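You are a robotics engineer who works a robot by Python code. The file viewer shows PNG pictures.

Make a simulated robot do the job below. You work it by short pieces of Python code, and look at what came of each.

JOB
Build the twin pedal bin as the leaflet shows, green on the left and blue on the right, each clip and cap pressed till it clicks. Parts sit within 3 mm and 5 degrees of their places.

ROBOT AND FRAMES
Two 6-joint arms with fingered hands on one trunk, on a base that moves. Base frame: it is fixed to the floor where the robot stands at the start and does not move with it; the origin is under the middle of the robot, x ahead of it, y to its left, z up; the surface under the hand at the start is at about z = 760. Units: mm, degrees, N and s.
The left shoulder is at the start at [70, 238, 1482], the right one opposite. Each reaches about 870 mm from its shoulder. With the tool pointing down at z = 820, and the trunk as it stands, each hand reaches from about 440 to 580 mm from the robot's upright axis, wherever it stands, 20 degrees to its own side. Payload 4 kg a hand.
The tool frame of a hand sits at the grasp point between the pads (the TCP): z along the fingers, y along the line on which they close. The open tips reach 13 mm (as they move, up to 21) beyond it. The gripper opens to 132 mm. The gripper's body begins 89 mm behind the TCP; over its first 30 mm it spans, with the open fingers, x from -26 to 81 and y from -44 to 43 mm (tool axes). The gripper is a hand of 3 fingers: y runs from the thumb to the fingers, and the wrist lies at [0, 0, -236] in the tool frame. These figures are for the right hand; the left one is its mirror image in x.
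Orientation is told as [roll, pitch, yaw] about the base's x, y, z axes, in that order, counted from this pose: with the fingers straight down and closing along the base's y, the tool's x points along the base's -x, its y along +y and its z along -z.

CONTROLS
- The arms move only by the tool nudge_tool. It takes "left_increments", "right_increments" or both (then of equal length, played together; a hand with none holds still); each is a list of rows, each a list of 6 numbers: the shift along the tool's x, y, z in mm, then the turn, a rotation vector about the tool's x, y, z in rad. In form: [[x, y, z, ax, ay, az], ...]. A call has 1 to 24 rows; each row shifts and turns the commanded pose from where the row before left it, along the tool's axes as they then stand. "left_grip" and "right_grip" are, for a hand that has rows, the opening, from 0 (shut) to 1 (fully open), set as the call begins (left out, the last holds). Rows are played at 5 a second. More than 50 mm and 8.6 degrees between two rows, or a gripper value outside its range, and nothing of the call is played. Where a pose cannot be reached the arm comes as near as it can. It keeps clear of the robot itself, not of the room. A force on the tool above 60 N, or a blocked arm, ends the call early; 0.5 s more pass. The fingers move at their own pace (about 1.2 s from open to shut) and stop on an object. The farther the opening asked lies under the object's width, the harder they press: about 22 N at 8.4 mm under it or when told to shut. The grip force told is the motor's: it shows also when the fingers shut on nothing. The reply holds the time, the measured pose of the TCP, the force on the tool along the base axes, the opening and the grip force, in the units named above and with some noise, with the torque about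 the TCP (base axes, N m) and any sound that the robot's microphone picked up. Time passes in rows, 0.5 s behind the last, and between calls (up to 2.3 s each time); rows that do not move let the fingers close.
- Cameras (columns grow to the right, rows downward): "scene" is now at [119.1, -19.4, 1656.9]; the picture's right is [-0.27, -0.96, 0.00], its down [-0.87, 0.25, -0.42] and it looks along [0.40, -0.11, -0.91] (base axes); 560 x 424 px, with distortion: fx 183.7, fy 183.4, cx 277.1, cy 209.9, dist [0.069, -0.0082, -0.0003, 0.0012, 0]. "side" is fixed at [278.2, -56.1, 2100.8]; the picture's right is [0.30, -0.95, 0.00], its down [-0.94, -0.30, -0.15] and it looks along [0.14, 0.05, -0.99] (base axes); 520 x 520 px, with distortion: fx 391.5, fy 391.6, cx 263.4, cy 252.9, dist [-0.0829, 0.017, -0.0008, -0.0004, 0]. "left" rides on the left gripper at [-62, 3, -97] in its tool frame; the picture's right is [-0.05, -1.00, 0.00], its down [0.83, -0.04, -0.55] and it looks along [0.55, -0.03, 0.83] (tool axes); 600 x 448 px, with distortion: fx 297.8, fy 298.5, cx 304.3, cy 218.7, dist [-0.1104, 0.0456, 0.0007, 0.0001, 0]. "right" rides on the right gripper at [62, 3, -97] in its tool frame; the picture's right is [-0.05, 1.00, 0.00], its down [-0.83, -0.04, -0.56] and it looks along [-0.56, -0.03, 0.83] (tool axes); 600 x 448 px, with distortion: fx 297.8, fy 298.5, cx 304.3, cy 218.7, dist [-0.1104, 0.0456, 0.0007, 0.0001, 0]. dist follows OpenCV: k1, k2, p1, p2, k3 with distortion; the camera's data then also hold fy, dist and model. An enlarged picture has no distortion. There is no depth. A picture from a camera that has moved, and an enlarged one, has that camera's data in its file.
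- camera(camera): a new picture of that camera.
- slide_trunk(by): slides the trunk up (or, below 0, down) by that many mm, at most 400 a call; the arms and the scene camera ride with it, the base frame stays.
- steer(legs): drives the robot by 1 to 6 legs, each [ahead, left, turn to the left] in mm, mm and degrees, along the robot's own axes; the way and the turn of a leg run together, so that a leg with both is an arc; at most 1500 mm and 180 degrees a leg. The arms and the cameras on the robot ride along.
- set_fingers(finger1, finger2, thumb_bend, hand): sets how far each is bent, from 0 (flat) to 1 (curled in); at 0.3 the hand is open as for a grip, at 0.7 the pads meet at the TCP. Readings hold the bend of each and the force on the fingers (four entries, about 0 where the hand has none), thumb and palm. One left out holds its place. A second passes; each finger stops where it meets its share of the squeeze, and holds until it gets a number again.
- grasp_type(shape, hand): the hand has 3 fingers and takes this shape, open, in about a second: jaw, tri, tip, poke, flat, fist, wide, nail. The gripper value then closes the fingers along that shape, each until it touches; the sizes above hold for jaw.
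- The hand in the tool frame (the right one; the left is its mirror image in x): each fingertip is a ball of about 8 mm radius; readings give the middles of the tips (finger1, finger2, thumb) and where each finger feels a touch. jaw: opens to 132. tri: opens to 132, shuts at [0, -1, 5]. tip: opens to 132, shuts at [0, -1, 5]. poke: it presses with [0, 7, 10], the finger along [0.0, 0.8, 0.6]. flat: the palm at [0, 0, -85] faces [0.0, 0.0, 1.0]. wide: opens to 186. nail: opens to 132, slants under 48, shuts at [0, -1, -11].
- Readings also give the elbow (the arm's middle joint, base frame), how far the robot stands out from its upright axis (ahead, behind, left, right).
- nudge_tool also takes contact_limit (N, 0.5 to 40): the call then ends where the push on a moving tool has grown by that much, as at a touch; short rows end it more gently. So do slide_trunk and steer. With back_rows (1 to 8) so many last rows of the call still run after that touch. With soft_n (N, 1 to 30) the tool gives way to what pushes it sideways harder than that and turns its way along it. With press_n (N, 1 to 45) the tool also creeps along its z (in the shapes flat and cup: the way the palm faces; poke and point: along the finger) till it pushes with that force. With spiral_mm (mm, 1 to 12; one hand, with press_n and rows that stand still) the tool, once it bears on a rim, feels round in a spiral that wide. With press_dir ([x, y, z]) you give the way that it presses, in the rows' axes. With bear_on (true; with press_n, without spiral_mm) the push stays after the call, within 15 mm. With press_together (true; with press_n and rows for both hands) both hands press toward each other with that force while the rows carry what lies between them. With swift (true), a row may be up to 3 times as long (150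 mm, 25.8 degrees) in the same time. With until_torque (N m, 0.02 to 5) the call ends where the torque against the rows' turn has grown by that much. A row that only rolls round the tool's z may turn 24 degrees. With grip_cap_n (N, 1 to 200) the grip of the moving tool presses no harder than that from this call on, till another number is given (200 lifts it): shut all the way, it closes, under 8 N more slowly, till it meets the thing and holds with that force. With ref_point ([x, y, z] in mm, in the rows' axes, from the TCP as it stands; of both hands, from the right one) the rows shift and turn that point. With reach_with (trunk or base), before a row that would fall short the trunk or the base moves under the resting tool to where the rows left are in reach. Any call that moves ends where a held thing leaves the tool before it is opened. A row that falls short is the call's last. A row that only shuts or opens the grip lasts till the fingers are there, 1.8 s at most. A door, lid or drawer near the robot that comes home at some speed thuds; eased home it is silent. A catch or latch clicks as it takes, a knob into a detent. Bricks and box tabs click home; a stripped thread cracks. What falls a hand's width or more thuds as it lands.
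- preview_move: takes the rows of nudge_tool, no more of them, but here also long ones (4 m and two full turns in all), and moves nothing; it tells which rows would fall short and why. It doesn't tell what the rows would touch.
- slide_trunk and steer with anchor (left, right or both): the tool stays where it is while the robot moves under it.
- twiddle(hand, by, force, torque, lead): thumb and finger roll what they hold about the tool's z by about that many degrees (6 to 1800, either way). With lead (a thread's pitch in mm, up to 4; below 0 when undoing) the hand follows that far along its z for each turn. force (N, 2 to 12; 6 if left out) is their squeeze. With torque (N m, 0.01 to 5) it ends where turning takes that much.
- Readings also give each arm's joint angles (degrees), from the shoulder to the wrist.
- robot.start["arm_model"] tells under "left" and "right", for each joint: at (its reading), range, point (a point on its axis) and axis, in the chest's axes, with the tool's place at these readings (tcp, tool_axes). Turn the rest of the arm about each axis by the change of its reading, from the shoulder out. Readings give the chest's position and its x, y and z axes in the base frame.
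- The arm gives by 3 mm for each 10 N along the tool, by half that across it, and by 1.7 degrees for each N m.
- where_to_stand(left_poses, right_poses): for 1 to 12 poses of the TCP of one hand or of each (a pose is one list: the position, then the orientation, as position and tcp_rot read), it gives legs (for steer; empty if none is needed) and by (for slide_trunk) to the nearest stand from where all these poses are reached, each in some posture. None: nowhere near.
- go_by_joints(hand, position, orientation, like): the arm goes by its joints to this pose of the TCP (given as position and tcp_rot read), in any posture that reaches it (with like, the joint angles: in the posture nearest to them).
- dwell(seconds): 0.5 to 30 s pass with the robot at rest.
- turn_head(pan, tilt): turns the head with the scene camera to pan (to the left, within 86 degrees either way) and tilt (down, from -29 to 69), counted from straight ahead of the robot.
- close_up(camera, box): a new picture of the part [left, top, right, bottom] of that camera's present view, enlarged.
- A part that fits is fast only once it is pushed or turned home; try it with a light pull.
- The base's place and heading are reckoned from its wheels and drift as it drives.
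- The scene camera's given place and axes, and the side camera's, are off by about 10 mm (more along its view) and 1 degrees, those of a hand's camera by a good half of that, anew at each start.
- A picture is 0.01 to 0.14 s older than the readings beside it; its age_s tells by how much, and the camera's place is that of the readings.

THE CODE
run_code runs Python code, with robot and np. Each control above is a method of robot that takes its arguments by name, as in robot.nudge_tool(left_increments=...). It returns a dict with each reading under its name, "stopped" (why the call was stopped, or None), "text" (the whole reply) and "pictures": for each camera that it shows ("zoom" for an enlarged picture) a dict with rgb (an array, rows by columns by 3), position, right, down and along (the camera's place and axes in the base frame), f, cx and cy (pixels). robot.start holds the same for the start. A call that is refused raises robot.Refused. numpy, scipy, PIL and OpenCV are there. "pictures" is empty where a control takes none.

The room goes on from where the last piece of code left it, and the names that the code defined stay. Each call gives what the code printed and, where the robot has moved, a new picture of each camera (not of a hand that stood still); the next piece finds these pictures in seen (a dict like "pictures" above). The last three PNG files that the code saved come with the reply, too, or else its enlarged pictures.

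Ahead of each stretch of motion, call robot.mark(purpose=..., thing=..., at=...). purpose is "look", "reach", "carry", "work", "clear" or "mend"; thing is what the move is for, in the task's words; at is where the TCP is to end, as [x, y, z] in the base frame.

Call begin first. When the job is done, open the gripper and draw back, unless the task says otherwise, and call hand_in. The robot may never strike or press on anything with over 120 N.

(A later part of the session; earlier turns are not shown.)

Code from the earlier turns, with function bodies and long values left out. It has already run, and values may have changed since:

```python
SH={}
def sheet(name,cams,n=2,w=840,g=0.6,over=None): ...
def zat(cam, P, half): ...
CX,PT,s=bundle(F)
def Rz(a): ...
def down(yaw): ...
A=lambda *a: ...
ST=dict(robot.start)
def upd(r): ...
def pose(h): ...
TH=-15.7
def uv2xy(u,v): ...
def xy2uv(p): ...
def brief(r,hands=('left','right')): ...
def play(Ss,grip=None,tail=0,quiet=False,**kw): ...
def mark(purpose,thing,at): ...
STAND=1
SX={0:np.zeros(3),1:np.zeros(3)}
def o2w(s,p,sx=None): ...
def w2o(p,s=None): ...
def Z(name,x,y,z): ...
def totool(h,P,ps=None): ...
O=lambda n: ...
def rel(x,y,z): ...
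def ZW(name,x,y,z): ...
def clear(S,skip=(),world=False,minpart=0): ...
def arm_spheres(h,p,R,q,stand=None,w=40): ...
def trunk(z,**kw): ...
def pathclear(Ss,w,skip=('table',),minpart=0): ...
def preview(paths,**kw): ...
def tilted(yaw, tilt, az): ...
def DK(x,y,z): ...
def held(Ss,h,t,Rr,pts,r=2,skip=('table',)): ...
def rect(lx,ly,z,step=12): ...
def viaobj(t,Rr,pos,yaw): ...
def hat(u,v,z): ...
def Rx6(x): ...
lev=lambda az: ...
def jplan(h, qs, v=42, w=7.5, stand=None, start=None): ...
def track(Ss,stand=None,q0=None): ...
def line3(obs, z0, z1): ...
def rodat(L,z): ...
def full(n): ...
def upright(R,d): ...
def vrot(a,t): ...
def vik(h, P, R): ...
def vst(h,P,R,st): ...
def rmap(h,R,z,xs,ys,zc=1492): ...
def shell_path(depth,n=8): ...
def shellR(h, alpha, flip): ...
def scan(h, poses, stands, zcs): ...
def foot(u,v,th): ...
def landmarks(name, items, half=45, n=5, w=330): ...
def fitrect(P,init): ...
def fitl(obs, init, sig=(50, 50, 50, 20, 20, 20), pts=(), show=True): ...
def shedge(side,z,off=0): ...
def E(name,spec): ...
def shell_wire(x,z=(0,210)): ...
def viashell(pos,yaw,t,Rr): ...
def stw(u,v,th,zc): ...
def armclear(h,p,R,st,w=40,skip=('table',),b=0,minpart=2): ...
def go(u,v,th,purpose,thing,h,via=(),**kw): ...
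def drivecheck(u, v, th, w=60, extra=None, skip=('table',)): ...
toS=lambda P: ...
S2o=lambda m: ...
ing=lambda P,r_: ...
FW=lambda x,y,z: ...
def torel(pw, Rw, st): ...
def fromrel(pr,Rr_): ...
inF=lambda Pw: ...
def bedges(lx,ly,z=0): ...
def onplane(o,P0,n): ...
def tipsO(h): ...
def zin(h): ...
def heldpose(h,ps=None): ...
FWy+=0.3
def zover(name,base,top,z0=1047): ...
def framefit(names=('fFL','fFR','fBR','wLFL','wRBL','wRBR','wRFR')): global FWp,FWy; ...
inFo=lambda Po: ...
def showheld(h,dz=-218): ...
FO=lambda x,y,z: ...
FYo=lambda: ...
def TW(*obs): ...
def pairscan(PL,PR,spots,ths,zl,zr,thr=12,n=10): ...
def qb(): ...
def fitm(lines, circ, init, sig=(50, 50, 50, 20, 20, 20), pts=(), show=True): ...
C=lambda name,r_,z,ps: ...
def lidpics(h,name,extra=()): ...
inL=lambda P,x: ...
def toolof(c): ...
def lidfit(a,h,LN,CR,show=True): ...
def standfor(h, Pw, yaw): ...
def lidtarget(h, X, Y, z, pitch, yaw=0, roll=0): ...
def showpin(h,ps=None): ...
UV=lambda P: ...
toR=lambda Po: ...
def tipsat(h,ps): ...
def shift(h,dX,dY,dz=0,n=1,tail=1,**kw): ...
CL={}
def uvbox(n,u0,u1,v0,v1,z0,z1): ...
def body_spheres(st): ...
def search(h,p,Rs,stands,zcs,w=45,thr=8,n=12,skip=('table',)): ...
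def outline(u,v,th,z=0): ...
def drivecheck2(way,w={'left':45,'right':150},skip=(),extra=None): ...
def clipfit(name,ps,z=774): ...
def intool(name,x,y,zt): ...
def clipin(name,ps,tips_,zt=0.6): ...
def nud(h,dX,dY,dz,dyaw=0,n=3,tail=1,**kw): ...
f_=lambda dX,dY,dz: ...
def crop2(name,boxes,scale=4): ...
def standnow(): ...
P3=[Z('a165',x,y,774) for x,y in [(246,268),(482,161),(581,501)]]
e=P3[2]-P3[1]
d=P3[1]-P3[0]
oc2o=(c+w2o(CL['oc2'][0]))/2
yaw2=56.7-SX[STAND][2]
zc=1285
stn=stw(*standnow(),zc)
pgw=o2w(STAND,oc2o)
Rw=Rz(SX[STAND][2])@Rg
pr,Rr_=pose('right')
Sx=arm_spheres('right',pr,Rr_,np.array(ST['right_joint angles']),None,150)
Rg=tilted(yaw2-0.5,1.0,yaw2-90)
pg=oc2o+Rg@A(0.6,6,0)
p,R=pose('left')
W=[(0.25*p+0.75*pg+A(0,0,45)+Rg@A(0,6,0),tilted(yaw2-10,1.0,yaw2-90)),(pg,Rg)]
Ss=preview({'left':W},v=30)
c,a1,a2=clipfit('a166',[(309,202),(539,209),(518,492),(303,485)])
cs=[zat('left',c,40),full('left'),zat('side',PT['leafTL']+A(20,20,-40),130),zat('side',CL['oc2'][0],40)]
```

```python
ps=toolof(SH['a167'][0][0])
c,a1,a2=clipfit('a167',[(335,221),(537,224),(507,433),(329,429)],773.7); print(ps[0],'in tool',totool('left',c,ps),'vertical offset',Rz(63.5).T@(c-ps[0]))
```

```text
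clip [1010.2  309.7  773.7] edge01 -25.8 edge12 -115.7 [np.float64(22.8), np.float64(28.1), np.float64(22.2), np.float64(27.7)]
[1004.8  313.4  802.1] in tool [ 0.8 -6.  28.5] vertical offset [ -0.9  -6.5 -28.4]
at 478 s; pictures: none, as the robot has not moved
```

```python
p,R=pose('left'); g_=lambda dx,dy,dz,dyaw=0:[float(x) for x in np.r_[R.T@(Rz(63.5)@A(dx,dy,0)+A(0,0,dz)),R.T@A(0,0,np.radians(dyaw))]]
rows=[g_(-0.1,-1.6,-4,0.25)]*3+[g_(0,0,-4.5)]*2+[g_(0,0,-2.2)]*2+[[0.]*6]*2
r=upd(robot.nudge_tool(left_increments=rows,contact_limit=3)); brief(r,['left'])
cs=[zat('left',c,35),zat('side',CL['oc2'][0],35)]
sheet('a',cs,2,800); SH['a168']=SH['a']; print(toolof(cs[0])[0])
```

```text
t=479.1 stop=stopped in row 3 (left hand): the force on the tool changed by as much as was asked; the commanded pose now lies on the row's line, as far along as the tool got
 left p=[1004.8, 312.9, 795.3] rpy=[-1.0, 0.3, 63.7] F=[0.0, 0.2, -0.2] M=[-0.03, -0.01, -0.01] w=35.0 gf=0.1 ff=[0.0, 0.1, 0.0, 0.1, 0.8, 0.0] q=[29, 44, 0, 33, 39, -74, 156]
 NOTE left_touch: [-, -, [-3.2, -63.2, -43.6]] | left joints allow a turn about the tool's z of: [320.0, -10.0] | stopped in row 3 (left hand): the force on the tool changed by as much as was asked; the commanded pose now lies on the row's line, as far along as the tool got
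[1005.6  312.8  797.1]
at 479 s; pictures: scene, left, side, a.png
```

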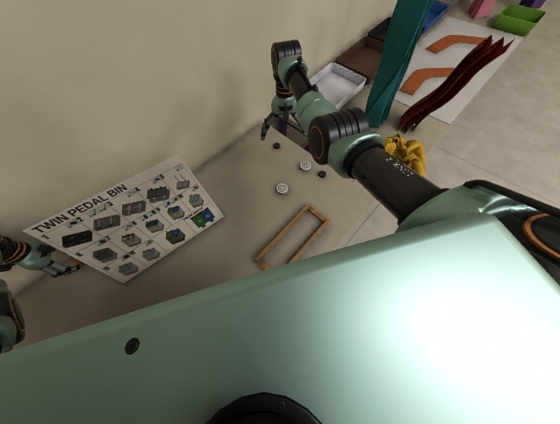

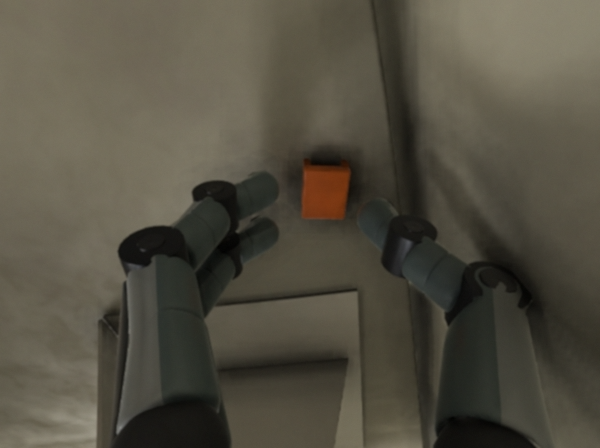

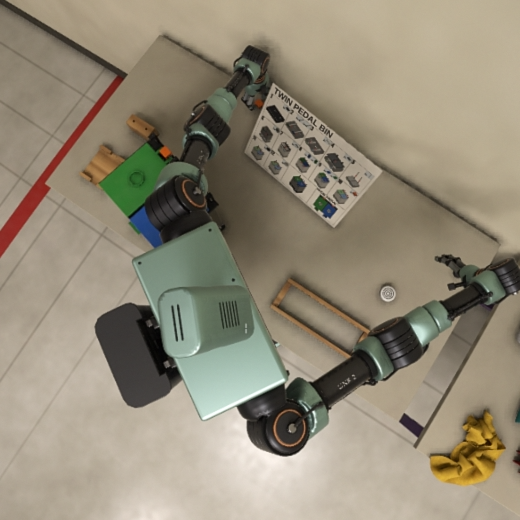

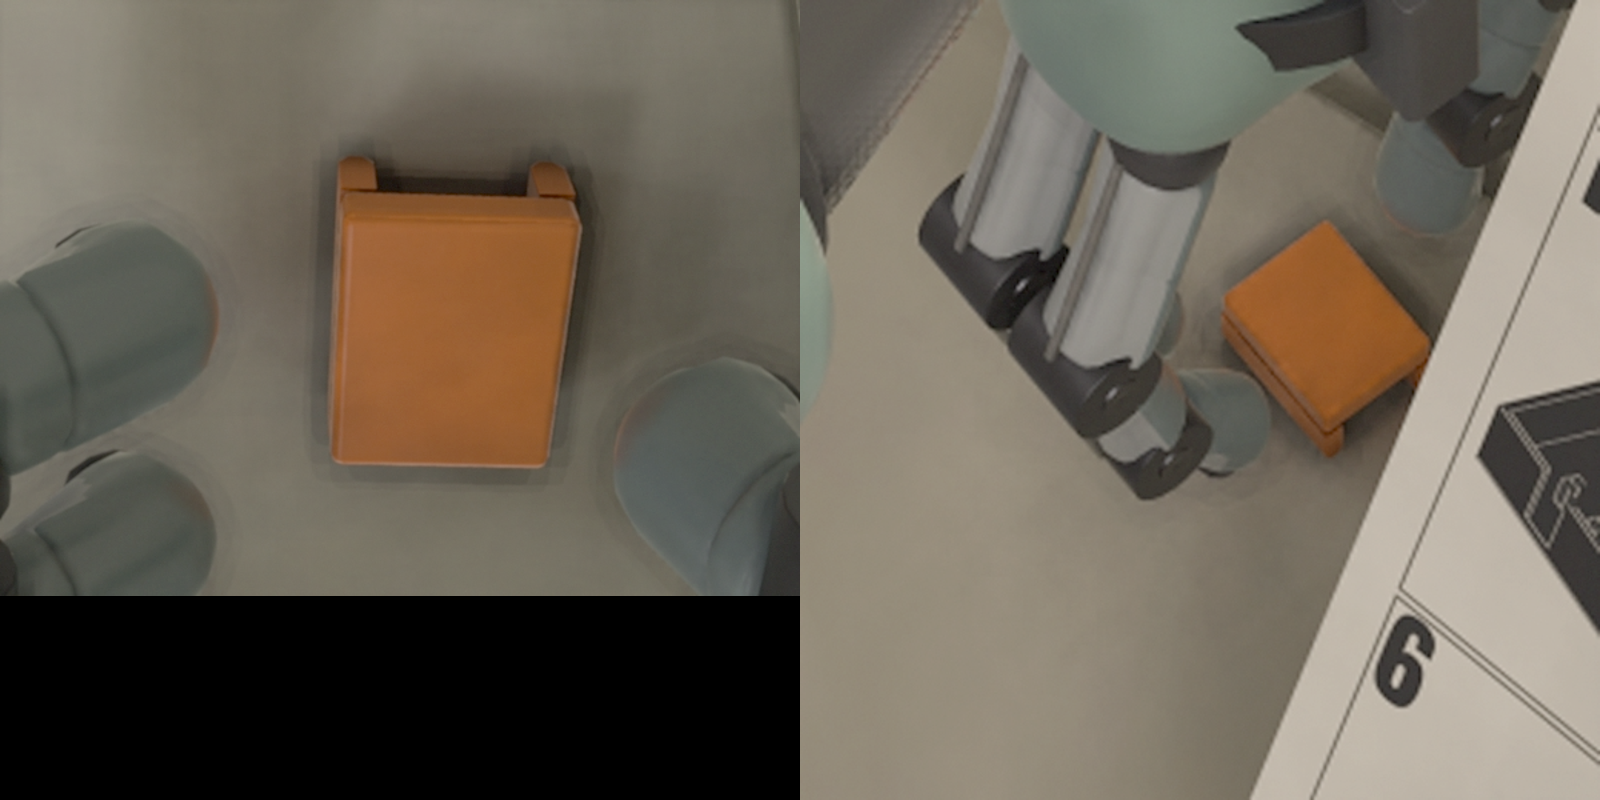

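```python
ps=toolof(SH['a168'][0][0])
c,a1,a2=clipfit('a168',[(341,217),(582,223),(547,469),(332,464)],773.7); off=Rz(63.5).T@(c-ps[0]); print('vertical offset',off,ST['left_fingertips'])
p,R=pose('left')
rows=[g_(0,0.9,-1)]+[g_(0,0,-4)]*4+[[0.]*6]*2
r=upd(robot.nudge_tool(left_increments=rows,contact_limit=3)); brief(r,['left'])
cs=[zat('left',c,35),zat('side',CL['oc2'][0],35)]
sheet('a',cs,2,800); SH['a169']=SH['a']; print(toolof(cs[0])[0])
```

```text
clip [1009.9  309.   773.7] edge01 -26.0 edge12 -115.7 [np.float64(22.4), np.float64(27.6), np.float64(22.2), np.float64(27.5)]
vertical offset [ -1.4  -5.6 -23.4] [[-11.6, 25.3, 5.1], [11.6, 25.1, 5.3], [0.4, -26.4, 3.3]]
t=480.7 stop=None
 left p=[1005.1, 313.3, 779.8] rpy=[-0.9, 0.4, 63.8] F=[0.6, 0.2, -0.9] M=[-0.02, -0.01, -0.01] w=35.0 gf=0.0 ff=[0.0, 0.1, 0.0, 0.1, 0.0, 0.0] q=[34, 42, 0, 25, 37, -70, 152]
 NOTE left_mean force: [0.2, -0.01, 0.11] | right_mean force: [0.37, -0.05, 0.31] | left joints allow a turn about the tool's z of: [320.0, -20.0]
[1005.9  313.2  780.4]
at 481 s; pictures: scene, left, side, a.png
```

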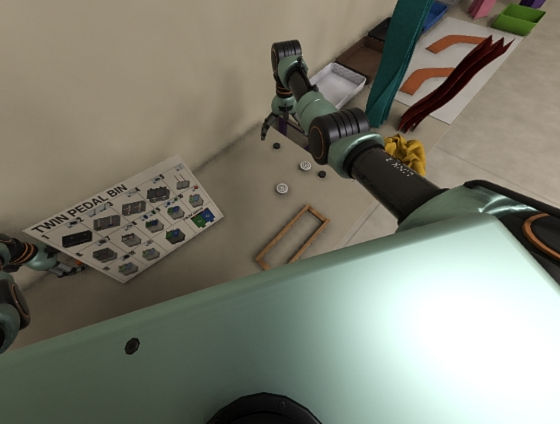

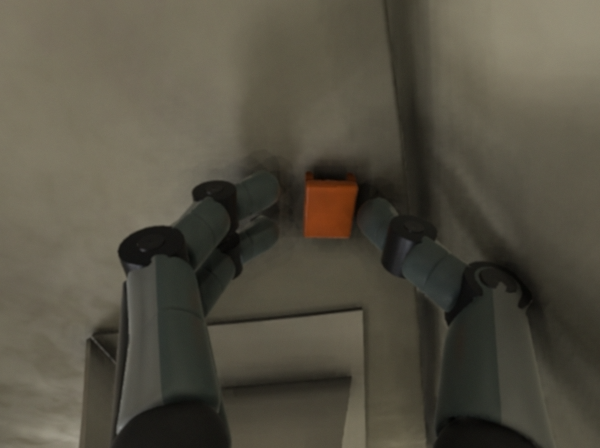

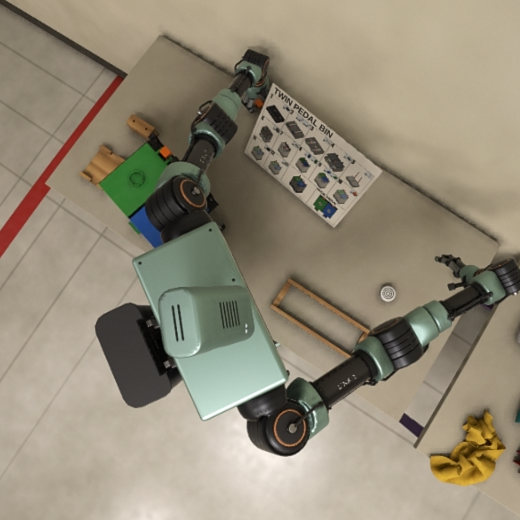

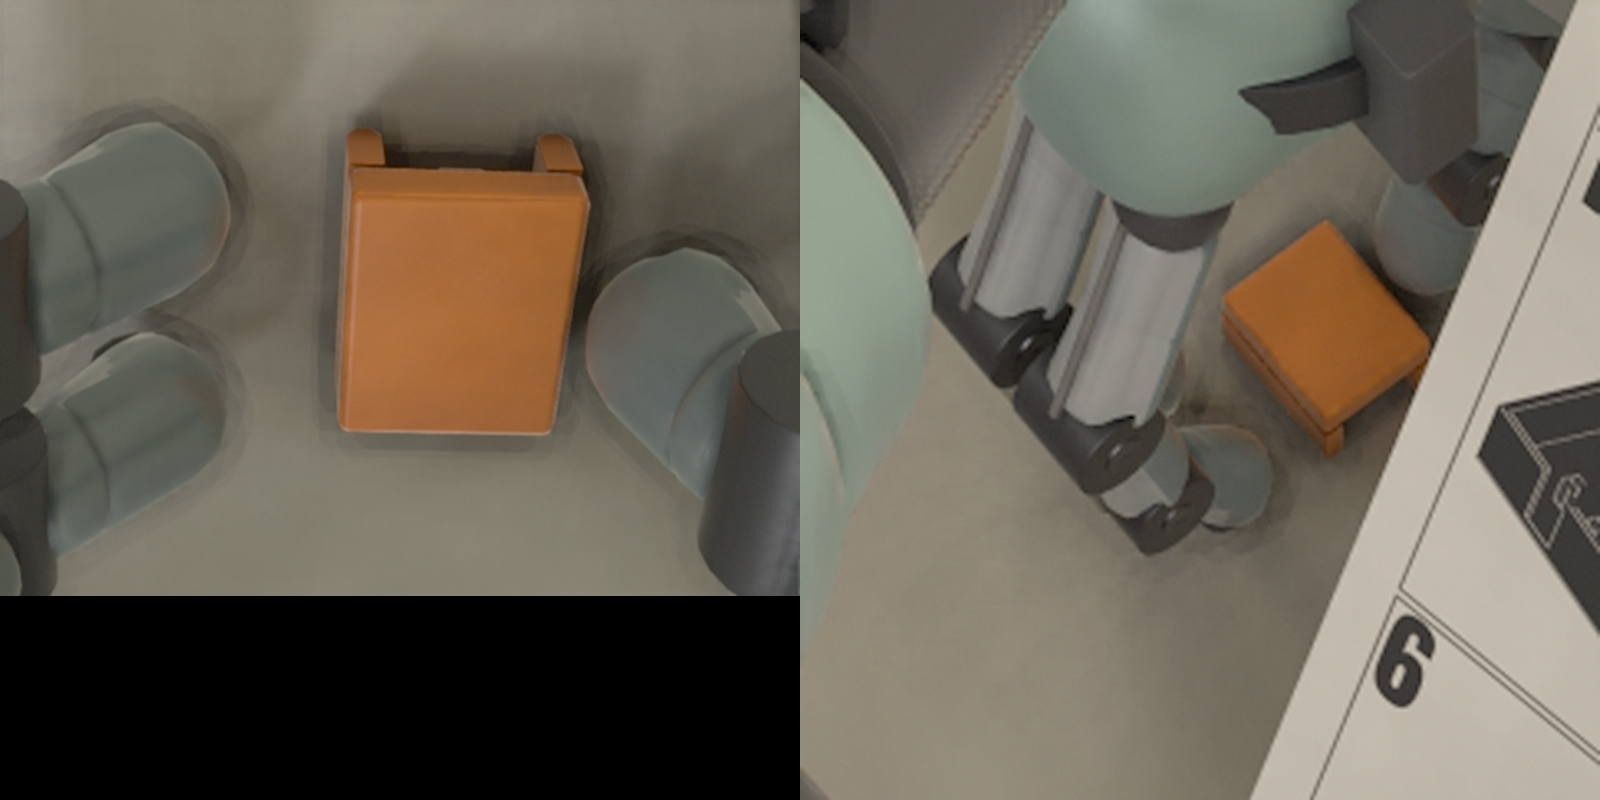

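```python
p,R=pose('left')
rows=[g_(-0.35,0,-1.65)]*3+[[0.]*6]*2
r=upd(robot.nudge_tool(left_increments=rows,contact_limit=3)); brief(r,['left'])
c0=zat('left',c,35); print(toolof(c0)[0])
if r['stopped'] is None or True:
    r=upd(robot.nudge_tool(left_increments=[[0.]*6]*4,left_grip=0.0,grip_cap_n=16)); brief(r,['left']); print(r['left_fingertips'])
cs=[c0,zat('left',c,35),zat('side',CL['oc2'][0],35)]
sheet('a',cs,3,560); SH['a170']=SH['a']; print(toolof(cs[1])[0])
```

```text
t=482.1 stop=stopped in row 5 (left hand): the force on the tool changed by as much as was asked; the commanded pose now lies on the row's line, as far along as the tool got
 left p=[1006.1, 311.3, 774.9] rpy=[-0.9, 0.4, 63.8] F=[-0.1, -1.4, 1.5] M=[0.05, -0.03, -0.01] w=35.1 gf=0.1 ff=[0.9, 0.3, 0.0, 0.1, 0.4, 0.0] q=[37, 41, 0, 20, 36, -68, 150]
 NOTE left_mean force: [-0.51, 0.94, 0.0] | left_touch: [[-13.8, 25.2, 15.2], -, [-3.2, -62.5, -44.1]] | right_mean force: [-0.03, 0.9, -0.29] | left joints allow a turn about the tool's z of: [320.0, -20.0] | stopped in row 5 (left hand): the force on the tool changed by as much as was asked; the commanded pose now lies on the row's line, as far along as the tool got
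[1006.1  312.5  775.1]
t=484.4 stop=None
 left p=[1003.8, 312.6, 774.8] rpy=[-0.8, 0.2, 63.7] F=[-0.1, -1.0, -0.2] M=[0.01, -0.03, 0.0] w=18.6 gf=15.7 ff=[7.5, 7.8, 0.0, 0.1, 15.1, 0.0] q=[35, 42, 0, 22, 36, -69, 151]
 NOTE left_mean force: [-0.28, 0.01, 0.6] | left_touch: [[-12.2, 10.8, 5.1], [10.6, 12.1, 5.3], [-0.2, -10.4, 3.2]] | right_mean force: [0.0, -0.1, 0.0] | left joints allow a turn about the tool's z of: [320.0, -20.0]
[[-11.9, 18.1, 5.5], [11.4, 17.9, 5.4], [-0.3, -16.2, 2.7]]
[1004.3  313.5  775.4]
at 484 s; pictures: scene, left, side, a.png
```

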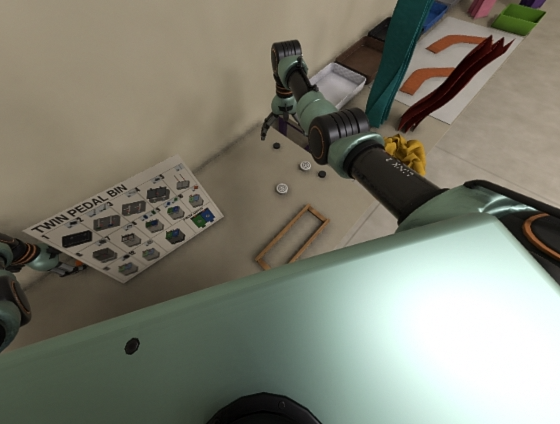

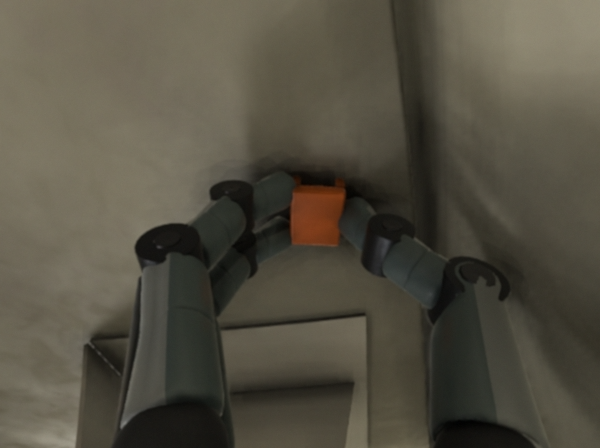

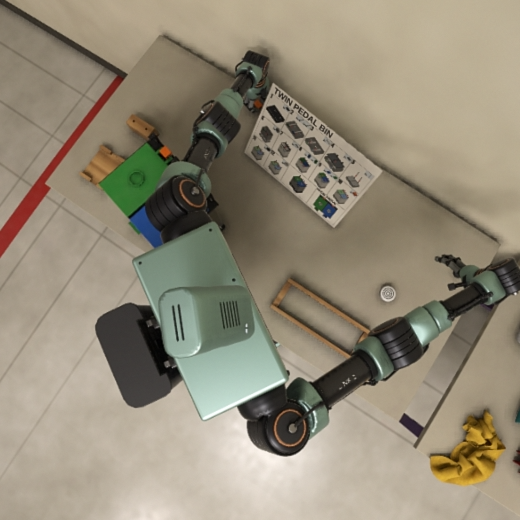

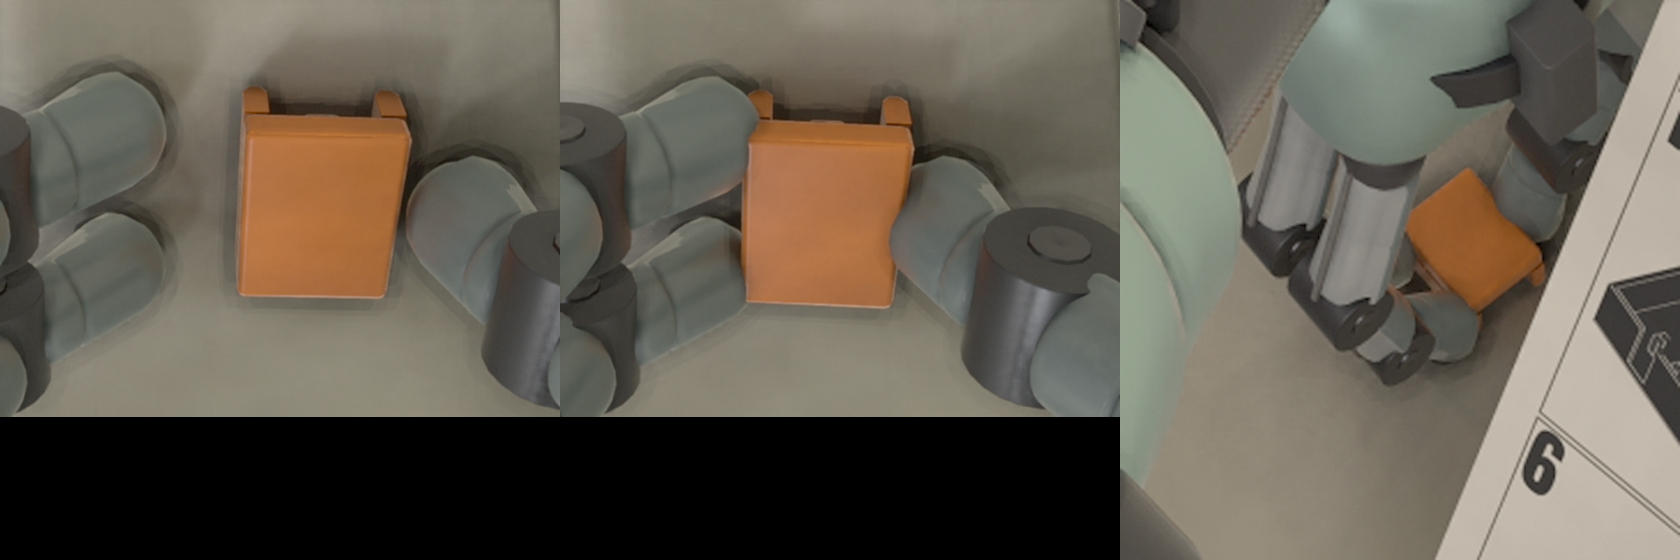

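```python
mark('carry','orange hinge clip',FO(101,-69.8,1064))
p,R=pose('left')
r=upd(robot.nudge_tool(left_increments=[g_(0,1,8),g_(0,4,10),g_(0,5,12)])); brief(r,['left'])
trunk(1492); brief(ST,['left'])
p,R=pose('left'); cs=[zat('left',p+R@A(0,0,3),30),zat('side',o2w(STAND,p),45)]
sheet('a',cs,2,800); SH['a171']=SH['a']
Rseat=down(FWy-90); seatB=FW(101,-69.8,1064); F1=np.r_[PT['filt1'][:2],774]
stands=[(u,v,th) for u in range(-40,160,20) for v in range(-340,-100,20) for th in range(-10,45,4)]
Ml=scan('left',[(seatB,Rseat),(seatB+A(0,0,60),Rseat)],stands,[1492,1492])[:,:,0].min(1)
res=[]
for i in np.where(Ml>12)[0]:
    s=stands[i]; st=stw(*s,1265); q,mg=vst('right',F1,down(s[2]+TH-10),st)
    if mg[0,0]<12: continue
    bc=clear(body_spheres(st),world=True)
    if bc[0][1][0]<45: continue
    ql,_=vst('left',seatB,Rseat,stw(*s,1492)); res.append((s,round(Ml[i]),round(mg[0,0]),bc[0],np.round(ql[0,0]).astype(int).tolist(),np.round(q[0,0]).astype(int).tolist()))
res.sort(key=lambda x:-min(x[1],x[2])-0.1*min(x[3][1][0],70)); print(len(res))
for x in res[:10]: print(x)
```

```text
t=486.1 stop=None
 left p=[996.4, 316.1, 805.8] rpy=[-0.9, 0.3, 63.8] F=[0.6, 0.1, -0.1] M=[0.02, 0.0, 0.0] w=18.5 gf=15.8 ff=[7.4, 7.6, 0.1, 0.0, 15.0, 0.0] q=[23, 46, 0, 42, 43, -77, 159]
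 NOTE left_touch: [[-11.9, 12.4, 4.7], [11.1, 11.9, 5.6], [-0.1, -9.8, 5.0]] | left joints allow a turn about the tool's z of: [330.0, -10.0]
chest [252.8, 79.8, 1491.3] None
t=488.7 stop=None
 left p=[996.7, 315.6, 971.4] rpy=[-0.9, 0.3, 63.8] F=[0.1, 0.3, 0.7] M=[-0.01, 0.04, -0.02] w=18.2 gf=15.9 ff=[7.3, 7.4, 0.0, 0.0, 14.6, 0.1] q=[23, 46, 0, 42, 43, -77, 159]
 NOTE left_touch: [[-12.2, 11.3, 4.6], [11.1, 12.2, 4.9], [0.1, -11.2, 4.0]]
24
((120, -200, 10), 16, 23, ('stretchR', (78, 7)), [2, 52, 0, 94, 52, -94, -20], [34, 15, 0, 57, 13, -92, -88])
((120, -180, 10), 16, 23, ('stretchR', (98, 7)), [1, 50, 0, 97, 51, -96, -18], [34, 17, 0, 56, 14, -92, -90])
((140, -120, 10), 16, 23, ('table', (92, 8)), [-6, 49, 0, 109, 49, -97, -8], [30, 25, 0, 60, 21, -92, -92])
((120, -220, 10), 16, 22, ('stretchR', (58, 7)), [3, 53, 0, 90, 53, -93, -23], [34, 13, 0, 58, 11, -93, -87])
((20, -240, 26), 14, 15, ('stretchR', (87, 7)), [54, 11, 0, 35, 6, -90, -48], [44, 29, 0, 33, 20, -81, -104])
((20, -220, 30), 14, 21, ('stretchR', (109, 7)), [56, 5, 0, 32, 3, -88, -47], [36, 36, 0, 39, 29, -83, -108])
((20, -180, 34), 14, 22, ('stretchR', (143, 7)), [54, -3, 0, 36, -2, -90, -45], [29, 45, 0, 40, 39, -81, -114])
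((40, -240, 30), 14, 28, ('stretchR', (83, 7)), [54, 8, 0, 36, 4, -90, -49], [29, 36, 0, 51, 31, -87, -102])
((40, -220, 34), 14, 30, ('stretchR', (98, 7)), [56, 1, 0, 32, 1, -88, -48], [21, 44, 0, 54, 41, -85, -104])
((60, -240, 34), 14, 29, ('stretchR', (71, 7)), [54, 4, 0, 35, 2, -90, -50], [15, 44, 0, 63, 42, -86, -98])
at 489 s; pictures: scene, right, left, side, a.png
```

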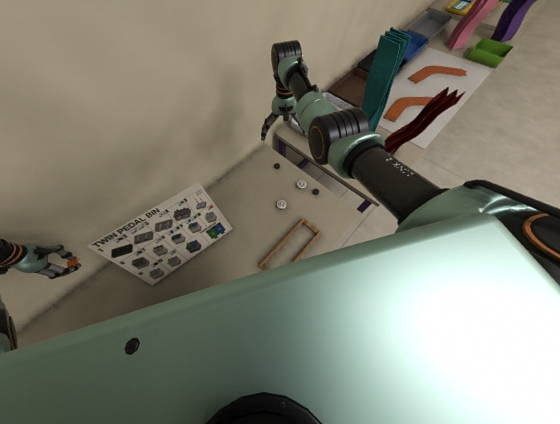

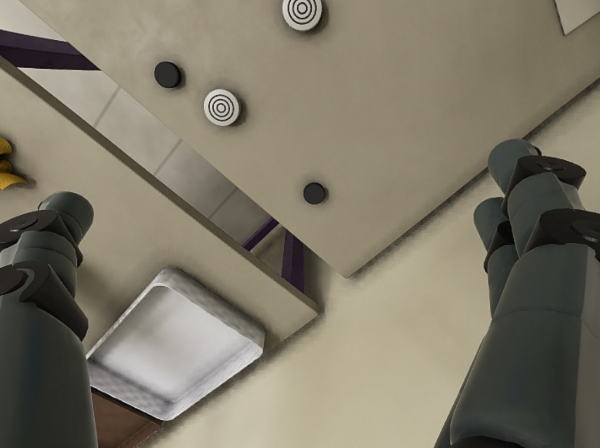

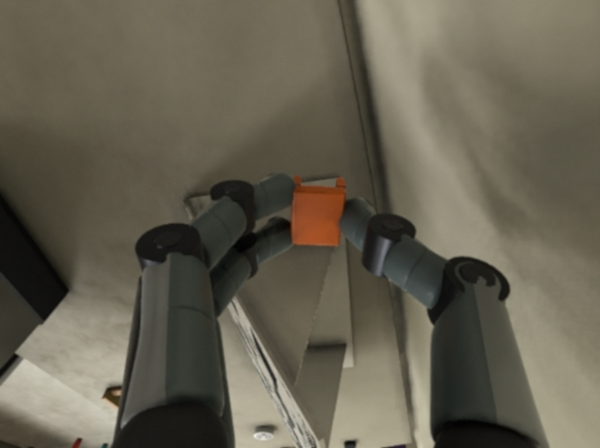

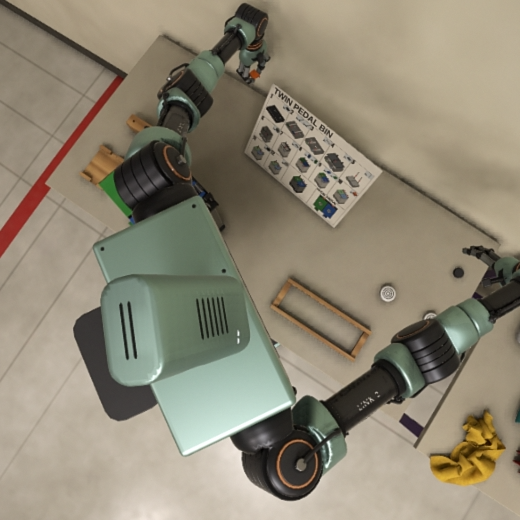

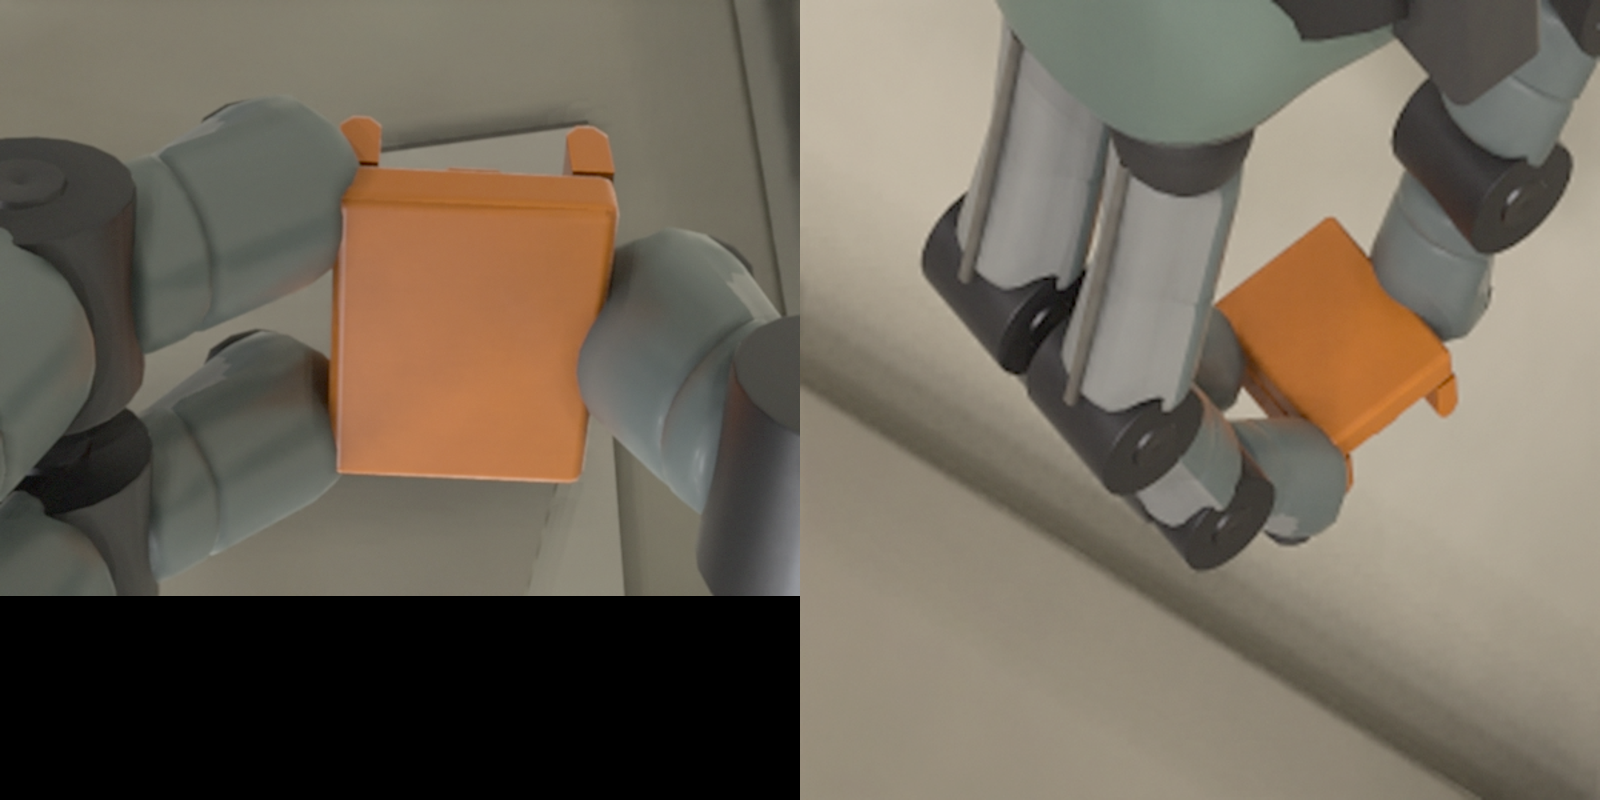

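```python
SA=(115,-205,10)
def relpose(Pw,Rw,S,h0=None):
    # the odometry pose now that rides to this world pose at stand S
    x,y,psi,_=stw(*S,0); pr=Rz(psi).T@(np.array(Pw)-A(x,y,0)); h0=ST['robot x, y, heading'][2]
    return rel(*pr),Rz(h0-psi)@Rw
pl,Rl=relpose(seatB+A(0,0,62),Rseat,SA); pr,Rr_=relpose(F1+A(0,0,228),down(SA[2]+TH-15),SA)
UVo=lambda u,v,z:w2o(np.r_[uv2xy(u,v),z])
yl=np.degrees(np.arctan2(-Rl[1,0],-Rl[0,0])); print(yl,xy2uv(o2w(STAND,pl)[:2]))
yl_=yl if yl<-90 else yl-360
WL=[(UVo(850,452,1065),down(63.8-22)),(UVo(815,395,1115),down(63.8-80)),(0.3*UVo(815,395,1115)+0.7*pl,down((63.8-80+yl_)/2)),(pl,Rl)]
Ss=preview({'left':WL,'right':[(pr,Rr_)]},v=40,w=8.2); pathclear(Ss,{'left':19,'right':100}); track(Ss)
cs=[zat('right',O(n),40) for n in ['filt1','filt2','cap2']]+[zat('scene',O(n),50) for n in ['filt1','filt2','cap2']]
sheet('a',cs,3,560,g=0.5); SH['a172']=SH['a']
```

```text
-152.1287591167202 [799.8 337.8]
left rows 29 margins [13, 15, 18, 19, 17, 16, 15, 14, 13, 13, 13, 13, 13, 14, 14, 15, 15, 16, 16, 17, 17, 16, 16, 15, 15, 15, 14, 14, 14] dq 10 q [   8.   56.    0.   96.   57. -101.  -18.]
right rows 29 margins [5, 9, 12, 15, 15, 14, 14, 14, 14, 14, 14, 15, 15, 15, 16, 16, 16, 17, 17, 18, 19, 19, 20, 21, 21, 22, 23, 23, 24] dq 5 q [ 36.  14.   0.  54.  12. -91. -83.]
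every row is in reach
left clearance [('wall', (26, 1, 0)), ('leaf', (57, 0, 4)), ('post1', (156, 5, 1)), ('post0', (167, 5, 27))]
right clearance [('table2', (222, 0, 28)), ('wall', (246, 3, 0)), ('rack', (261, 0, 28)), ('stretchR', (289, 0, 28))]
left joints
 [[  22.   16.   12.   10.    8.    6.    5.    4.    4.    3.    3.    3.    3.    4.    4.    4.    5.    5.    6.    6.    6.    6.    7.    7.    7.    7.
     7.    8.    8.]
 [  47.   51.   54.   57.   59.   60.   61.   62.   63.   63.   63.   63.   63.   62.   62.   61.   61.   60.   60.   59.   59.   58.   58.   58.   57.   57.
    57.   56.   56.]
 [  46.   57.   65.   70.   74.   77.   80.   82.   85.   86.   88.   89.   90.   91.   92.   92.   93.   93.   94.   94.   95.   95.   95.   95.   96.   96.
    96.   96.   96.]
 [  44.   48.   53.   56.   58.   59.   60.   61.   62.   63.   63.   63.   63.   62.   62.   61.   61.   60.   60.   59.   59.   59.   58.   58.   58.   58.
    57.   57.   57.]
 [ -79.  -84.  -87.  -88.  -89.  -90.  -90.  -91.  -91.  -92.  -92.  -93.  -93.  -94.  -95.  -96.  -96.  -97.  -97.  -98.  -98.  -99.  -99. -100. -100. -100.
  -101. -101. -101.]
 [ 159.  157.  154.  150.  145.  139.  134.  128.  122.  116.  109.  102.   95.   88.   81.   73.   66.   58.   51.   43.   35.   28.   20.   12.    5.   -3.
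   -11.  -16.  -18.]]
right joints
 [[  67.   65.   63.   61.   59.   57.   56.   55.   53.   52.   51.   50.   49.   48.   47.   46.   45.   44.   43.   42.   42.   41.   40.   39.   38.   38.
    37.   37.   36.]
 [  -2.   -2.   -1.   -1.   -0.    0.    1.    2.    2.    3.    3.    4.    5.    5.    6.    7.    7.    8.    9.    9.   10.   11.   11.   12.   13.   13.
    14.   14.   14.]
 [  23.   27.   30.   33.   35.   37.   39.   41.   42.   44.   45.   46.   47.   48.   49.   50.   51.   51.   52.   52.   53.   53.   53.   54.   54.   54.
    54.   54.   54.]
 [   1.    1.    1.    2.    2.    2.    2.    2.    3.    3.    3.    4.    4.    4.    5.    5.    6.    6.    7.    7.    8.    8.    9.   10.   10.   11.
    11.   12.   12.]
 [ -97.  -98.  -99. -100. -100. -101. -101. -101. -101. -101. -101. -100. -100. -100.  -99.  -99.  -99.  -98.  -98.  -97.  -96.  -96.  -95.  -94.  -94.  -93.
   -92.  -92.  -91.]
 [ -76.  -77.  -77.  -77.  -78.  -78.  -78.  -79.  -79.  -79.  -79.  -80.  -80.  -80.  -80.  -81.  -81.  -81.  -81.  -82.  -82.  -82.  -82.  -82.  -83.  -83.
   -83.  -83.  -83.]]
at 489 s; pictures: scene, side, a.png
```

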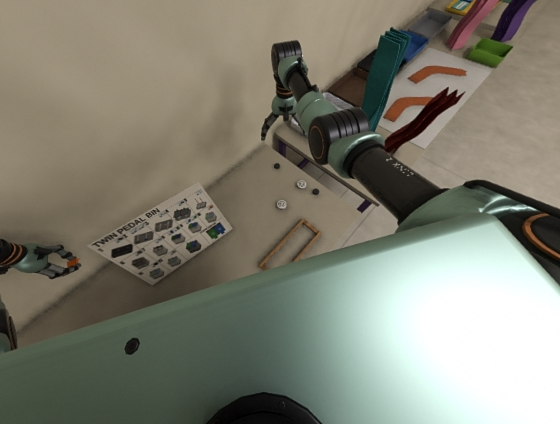

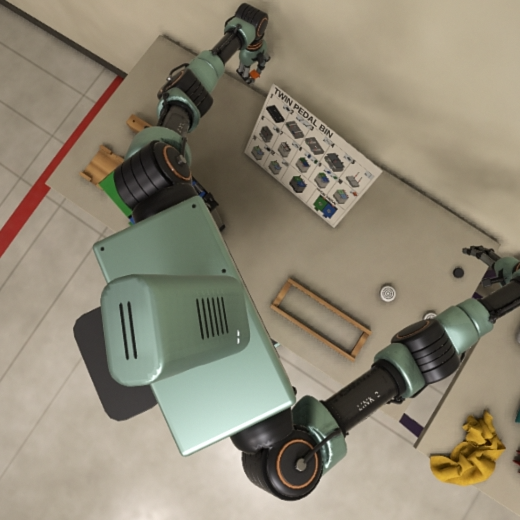

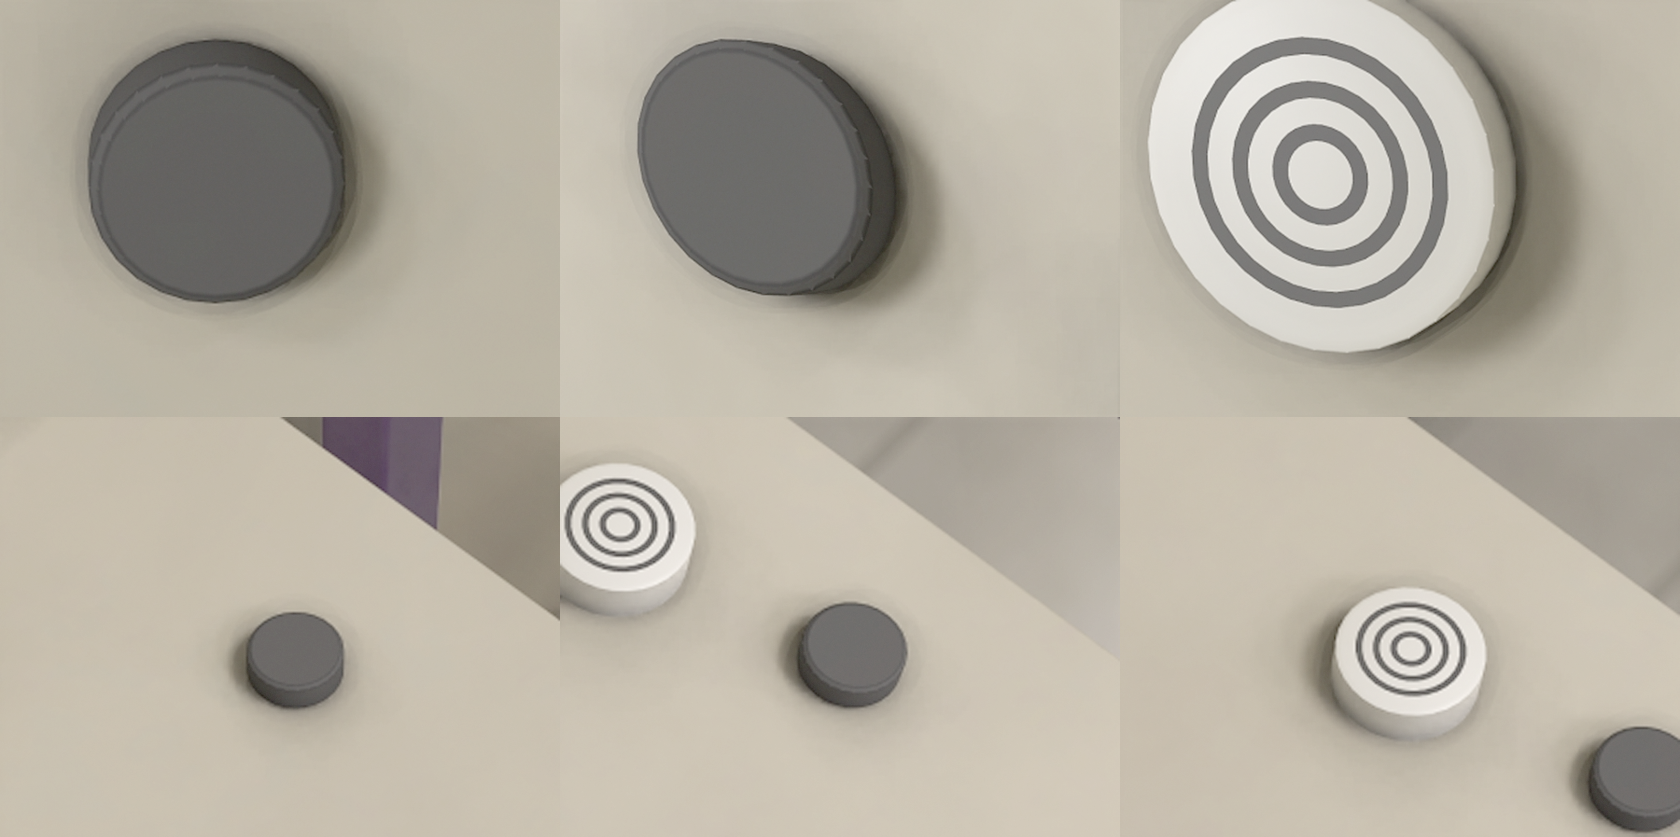

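```python
r=play(Ss,grip={'right':52/186})
drivecheck2([SA],w={'left':19,'right':52})
drivecheck2([(120,-20,-12),SA],w={'left':19,'right':52})
```

```text
t=496.7 stop=None
 left p=[902.9, 199.9, 1126.8] rpy=[0.3, -0.3, -151.9] F=[-0.3, -0.1, 0.0] M=[-0.01, 0.01, 0.0] w=17.0 gf=15.6 ff=[6.7, 7.3, 0.1, 0.1, 13.9, 0.1] q=[6, 58, 0, 97, 59, -99, -17]
 right p=[476.0, -576.6, 1003.1] rpy=[-0.2, 0.2, -53.9] F=[-0.2, 1.0, 0.2] M=[-0.02, 0.01, -0.03] w=51.9 gf=0.0 ff=[0.1, 0.0, 0.1, 0.1, 0.0, 0.0] q=[36, 15, 0, 56, 12, -92, -83]
 NOTE left_touch: [[-11.3, 11.6, 4.8], [11.5, 10.4, 4.5], [0.1, -11.8, 4.6]] | left joints allow a turn about the tool's z of: [150.0, -190.0] | right joints allow a turn about the tool's z of: [250.0, -90.0]
drive clearance [(('left', 'post2'), (31, 0, 0, 0.89)), (('left', 'post3'), (34, 0, 0, 1.0)), (('body', 'table'), (36, 8, 0, 0.0)), (('left', 'bin'), (57, 0, 0, 0.89)), (('left', 'post1'), (60, 0, 0, 0.84)), (('body', 'stretchR'), (73, 7, 0, 1.0)), (('left', 'leaf'), (91, 0, 0, 0.0))]
drive clearance [(('left', 'post2'), (30, 0, 1, 0.79)), (('left', 'post3'), (34, 0, 1, 1.0)), (('body', 'table'), (36, 8, 0, 0.0)), (('left', 'bin'), (57, 0, 1, 0.84)), (('left', 'post1'), (60, 0, 1, 0.68)), (('body', 'stretchR'), (73, 7, 1, 1.0)), (('left', 'leaf'), (91, 0, 0, 0.0))]
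at 497 s; pictures: scene, right, left, side
```

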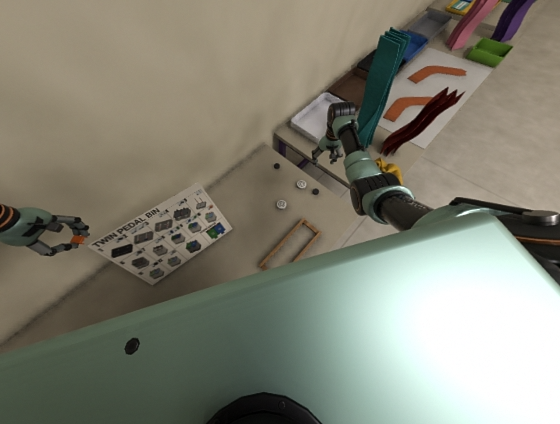

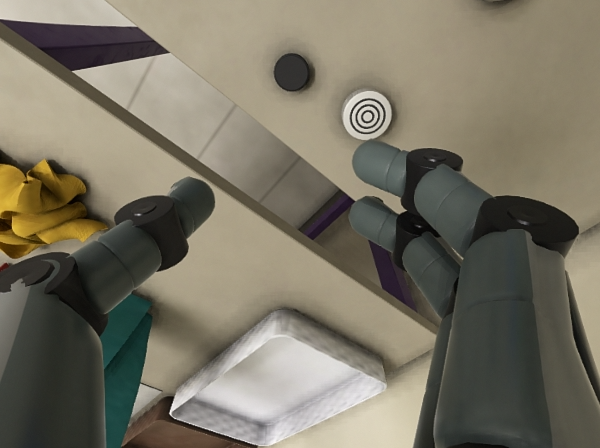

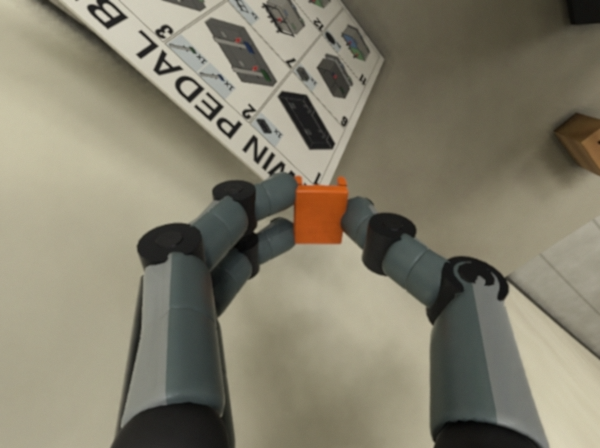

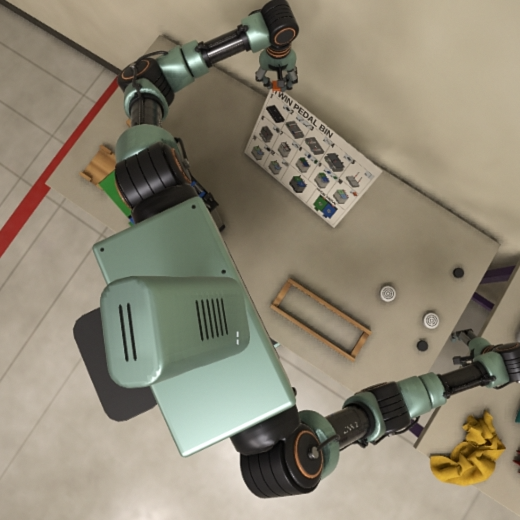

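```python
p,R=pose('left'); cs=[zat('left',p+R@A(0,0,3),30),zat('side',o2w(STAND,p),40),zat('scene',p,60)]
sheet('a',cs,3,600); SH['a173']=SH['a']; print(ST['left_fingertips'],ST['left_bend'])
```

```text
[[-11.9, 17.3, 4.5], [11.9, 16.5, 5.7], [0.0, -18.3, 4.0]] [0.65, 0.65, 0.66]
at 497 s; pictures: a.png
```

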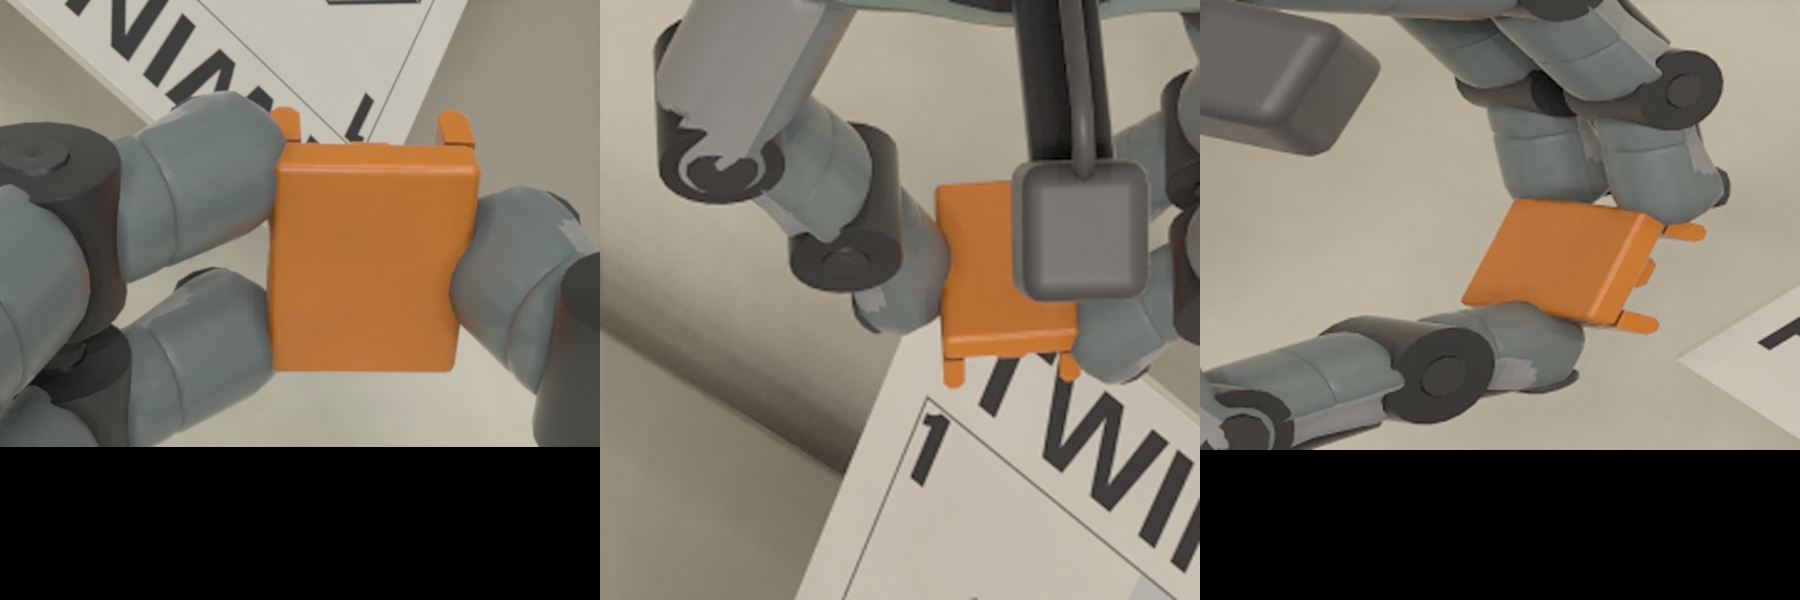

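```python
clipin('a171',[(341,204),(618,214),(580,483),(337,472)],[(361,116),(590,126)],1.0)
cT=clipin('a173',[(276,167),(480,171),(454,372),(273,370)],[(286,107),(453,110)],1.0)
r=go(*SA,'carry','orange hinge clip','left')
landmarks('a174',[('scene',n) for n in ['fFR','fBR','leafBR','leafTR','leafTL','leafb','cap1','cap2','filt1','filt2']]+[('right',n) for n in ['filt1']]+[('left',n) for n in ['fBR']],n=4,w=400)
```

```text
a171 top centre [ 1.1 -0.3  1. ] yaw -0.5 0.4 [21.8, 27.1, 21.5, 26.7] leg tips [array([-13.4,   9.3,  14.8]), array([-13.3, -10.3,  14.8])]
a173 top centre [ 0.4 -1.3  1. ] yaw -1.0 -1.4 [21.5, 27.0, 21.4, 27.1] leg tips [array([-13.2,   8.7,  14.8]), array([-13.7, -10.5,  14.8])]
legs [[5.5, -342.5, 40.7]] -> [145.1, -241.2, 1.8]
t=499.7 stop=None
 left p=[566.0, 271.6, 1127.4] rpy=[0.2, 0.1, -111.6] F=[-0.6, -0.6, 0.9] M=[0.01, -0.01, 0.01] w=17.4 gf=15.9 ff=[7.3, 7.8, 0.1, 0.1, 15.1, 0.1] q=[6, 58, 0, 97, 59, -99, -17]
 right p=[745.5, -597.5, 1002.4] rpy=[0.2, -0.2, -13.6] F=[-0.8, -0.3, -0.9] M=[0.0, -0.01, 0.01] w=51.9 gf=0.1 ff=[0.0, 0.1, 0.0, 0.0, 0.0, 0.1] q=[35, 15, 0, 56, 12, -92, -83]
 NOTE left_touch: [[-11.8, 11.1, 5.5], [10.8, 10.7, 5.1], [-0.1, -11.2, 4.5]]
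stand uv [ 112.8 -208.6] 10.12058566047961
at 500 s; pictures: scene, right, left, side, a.png
```

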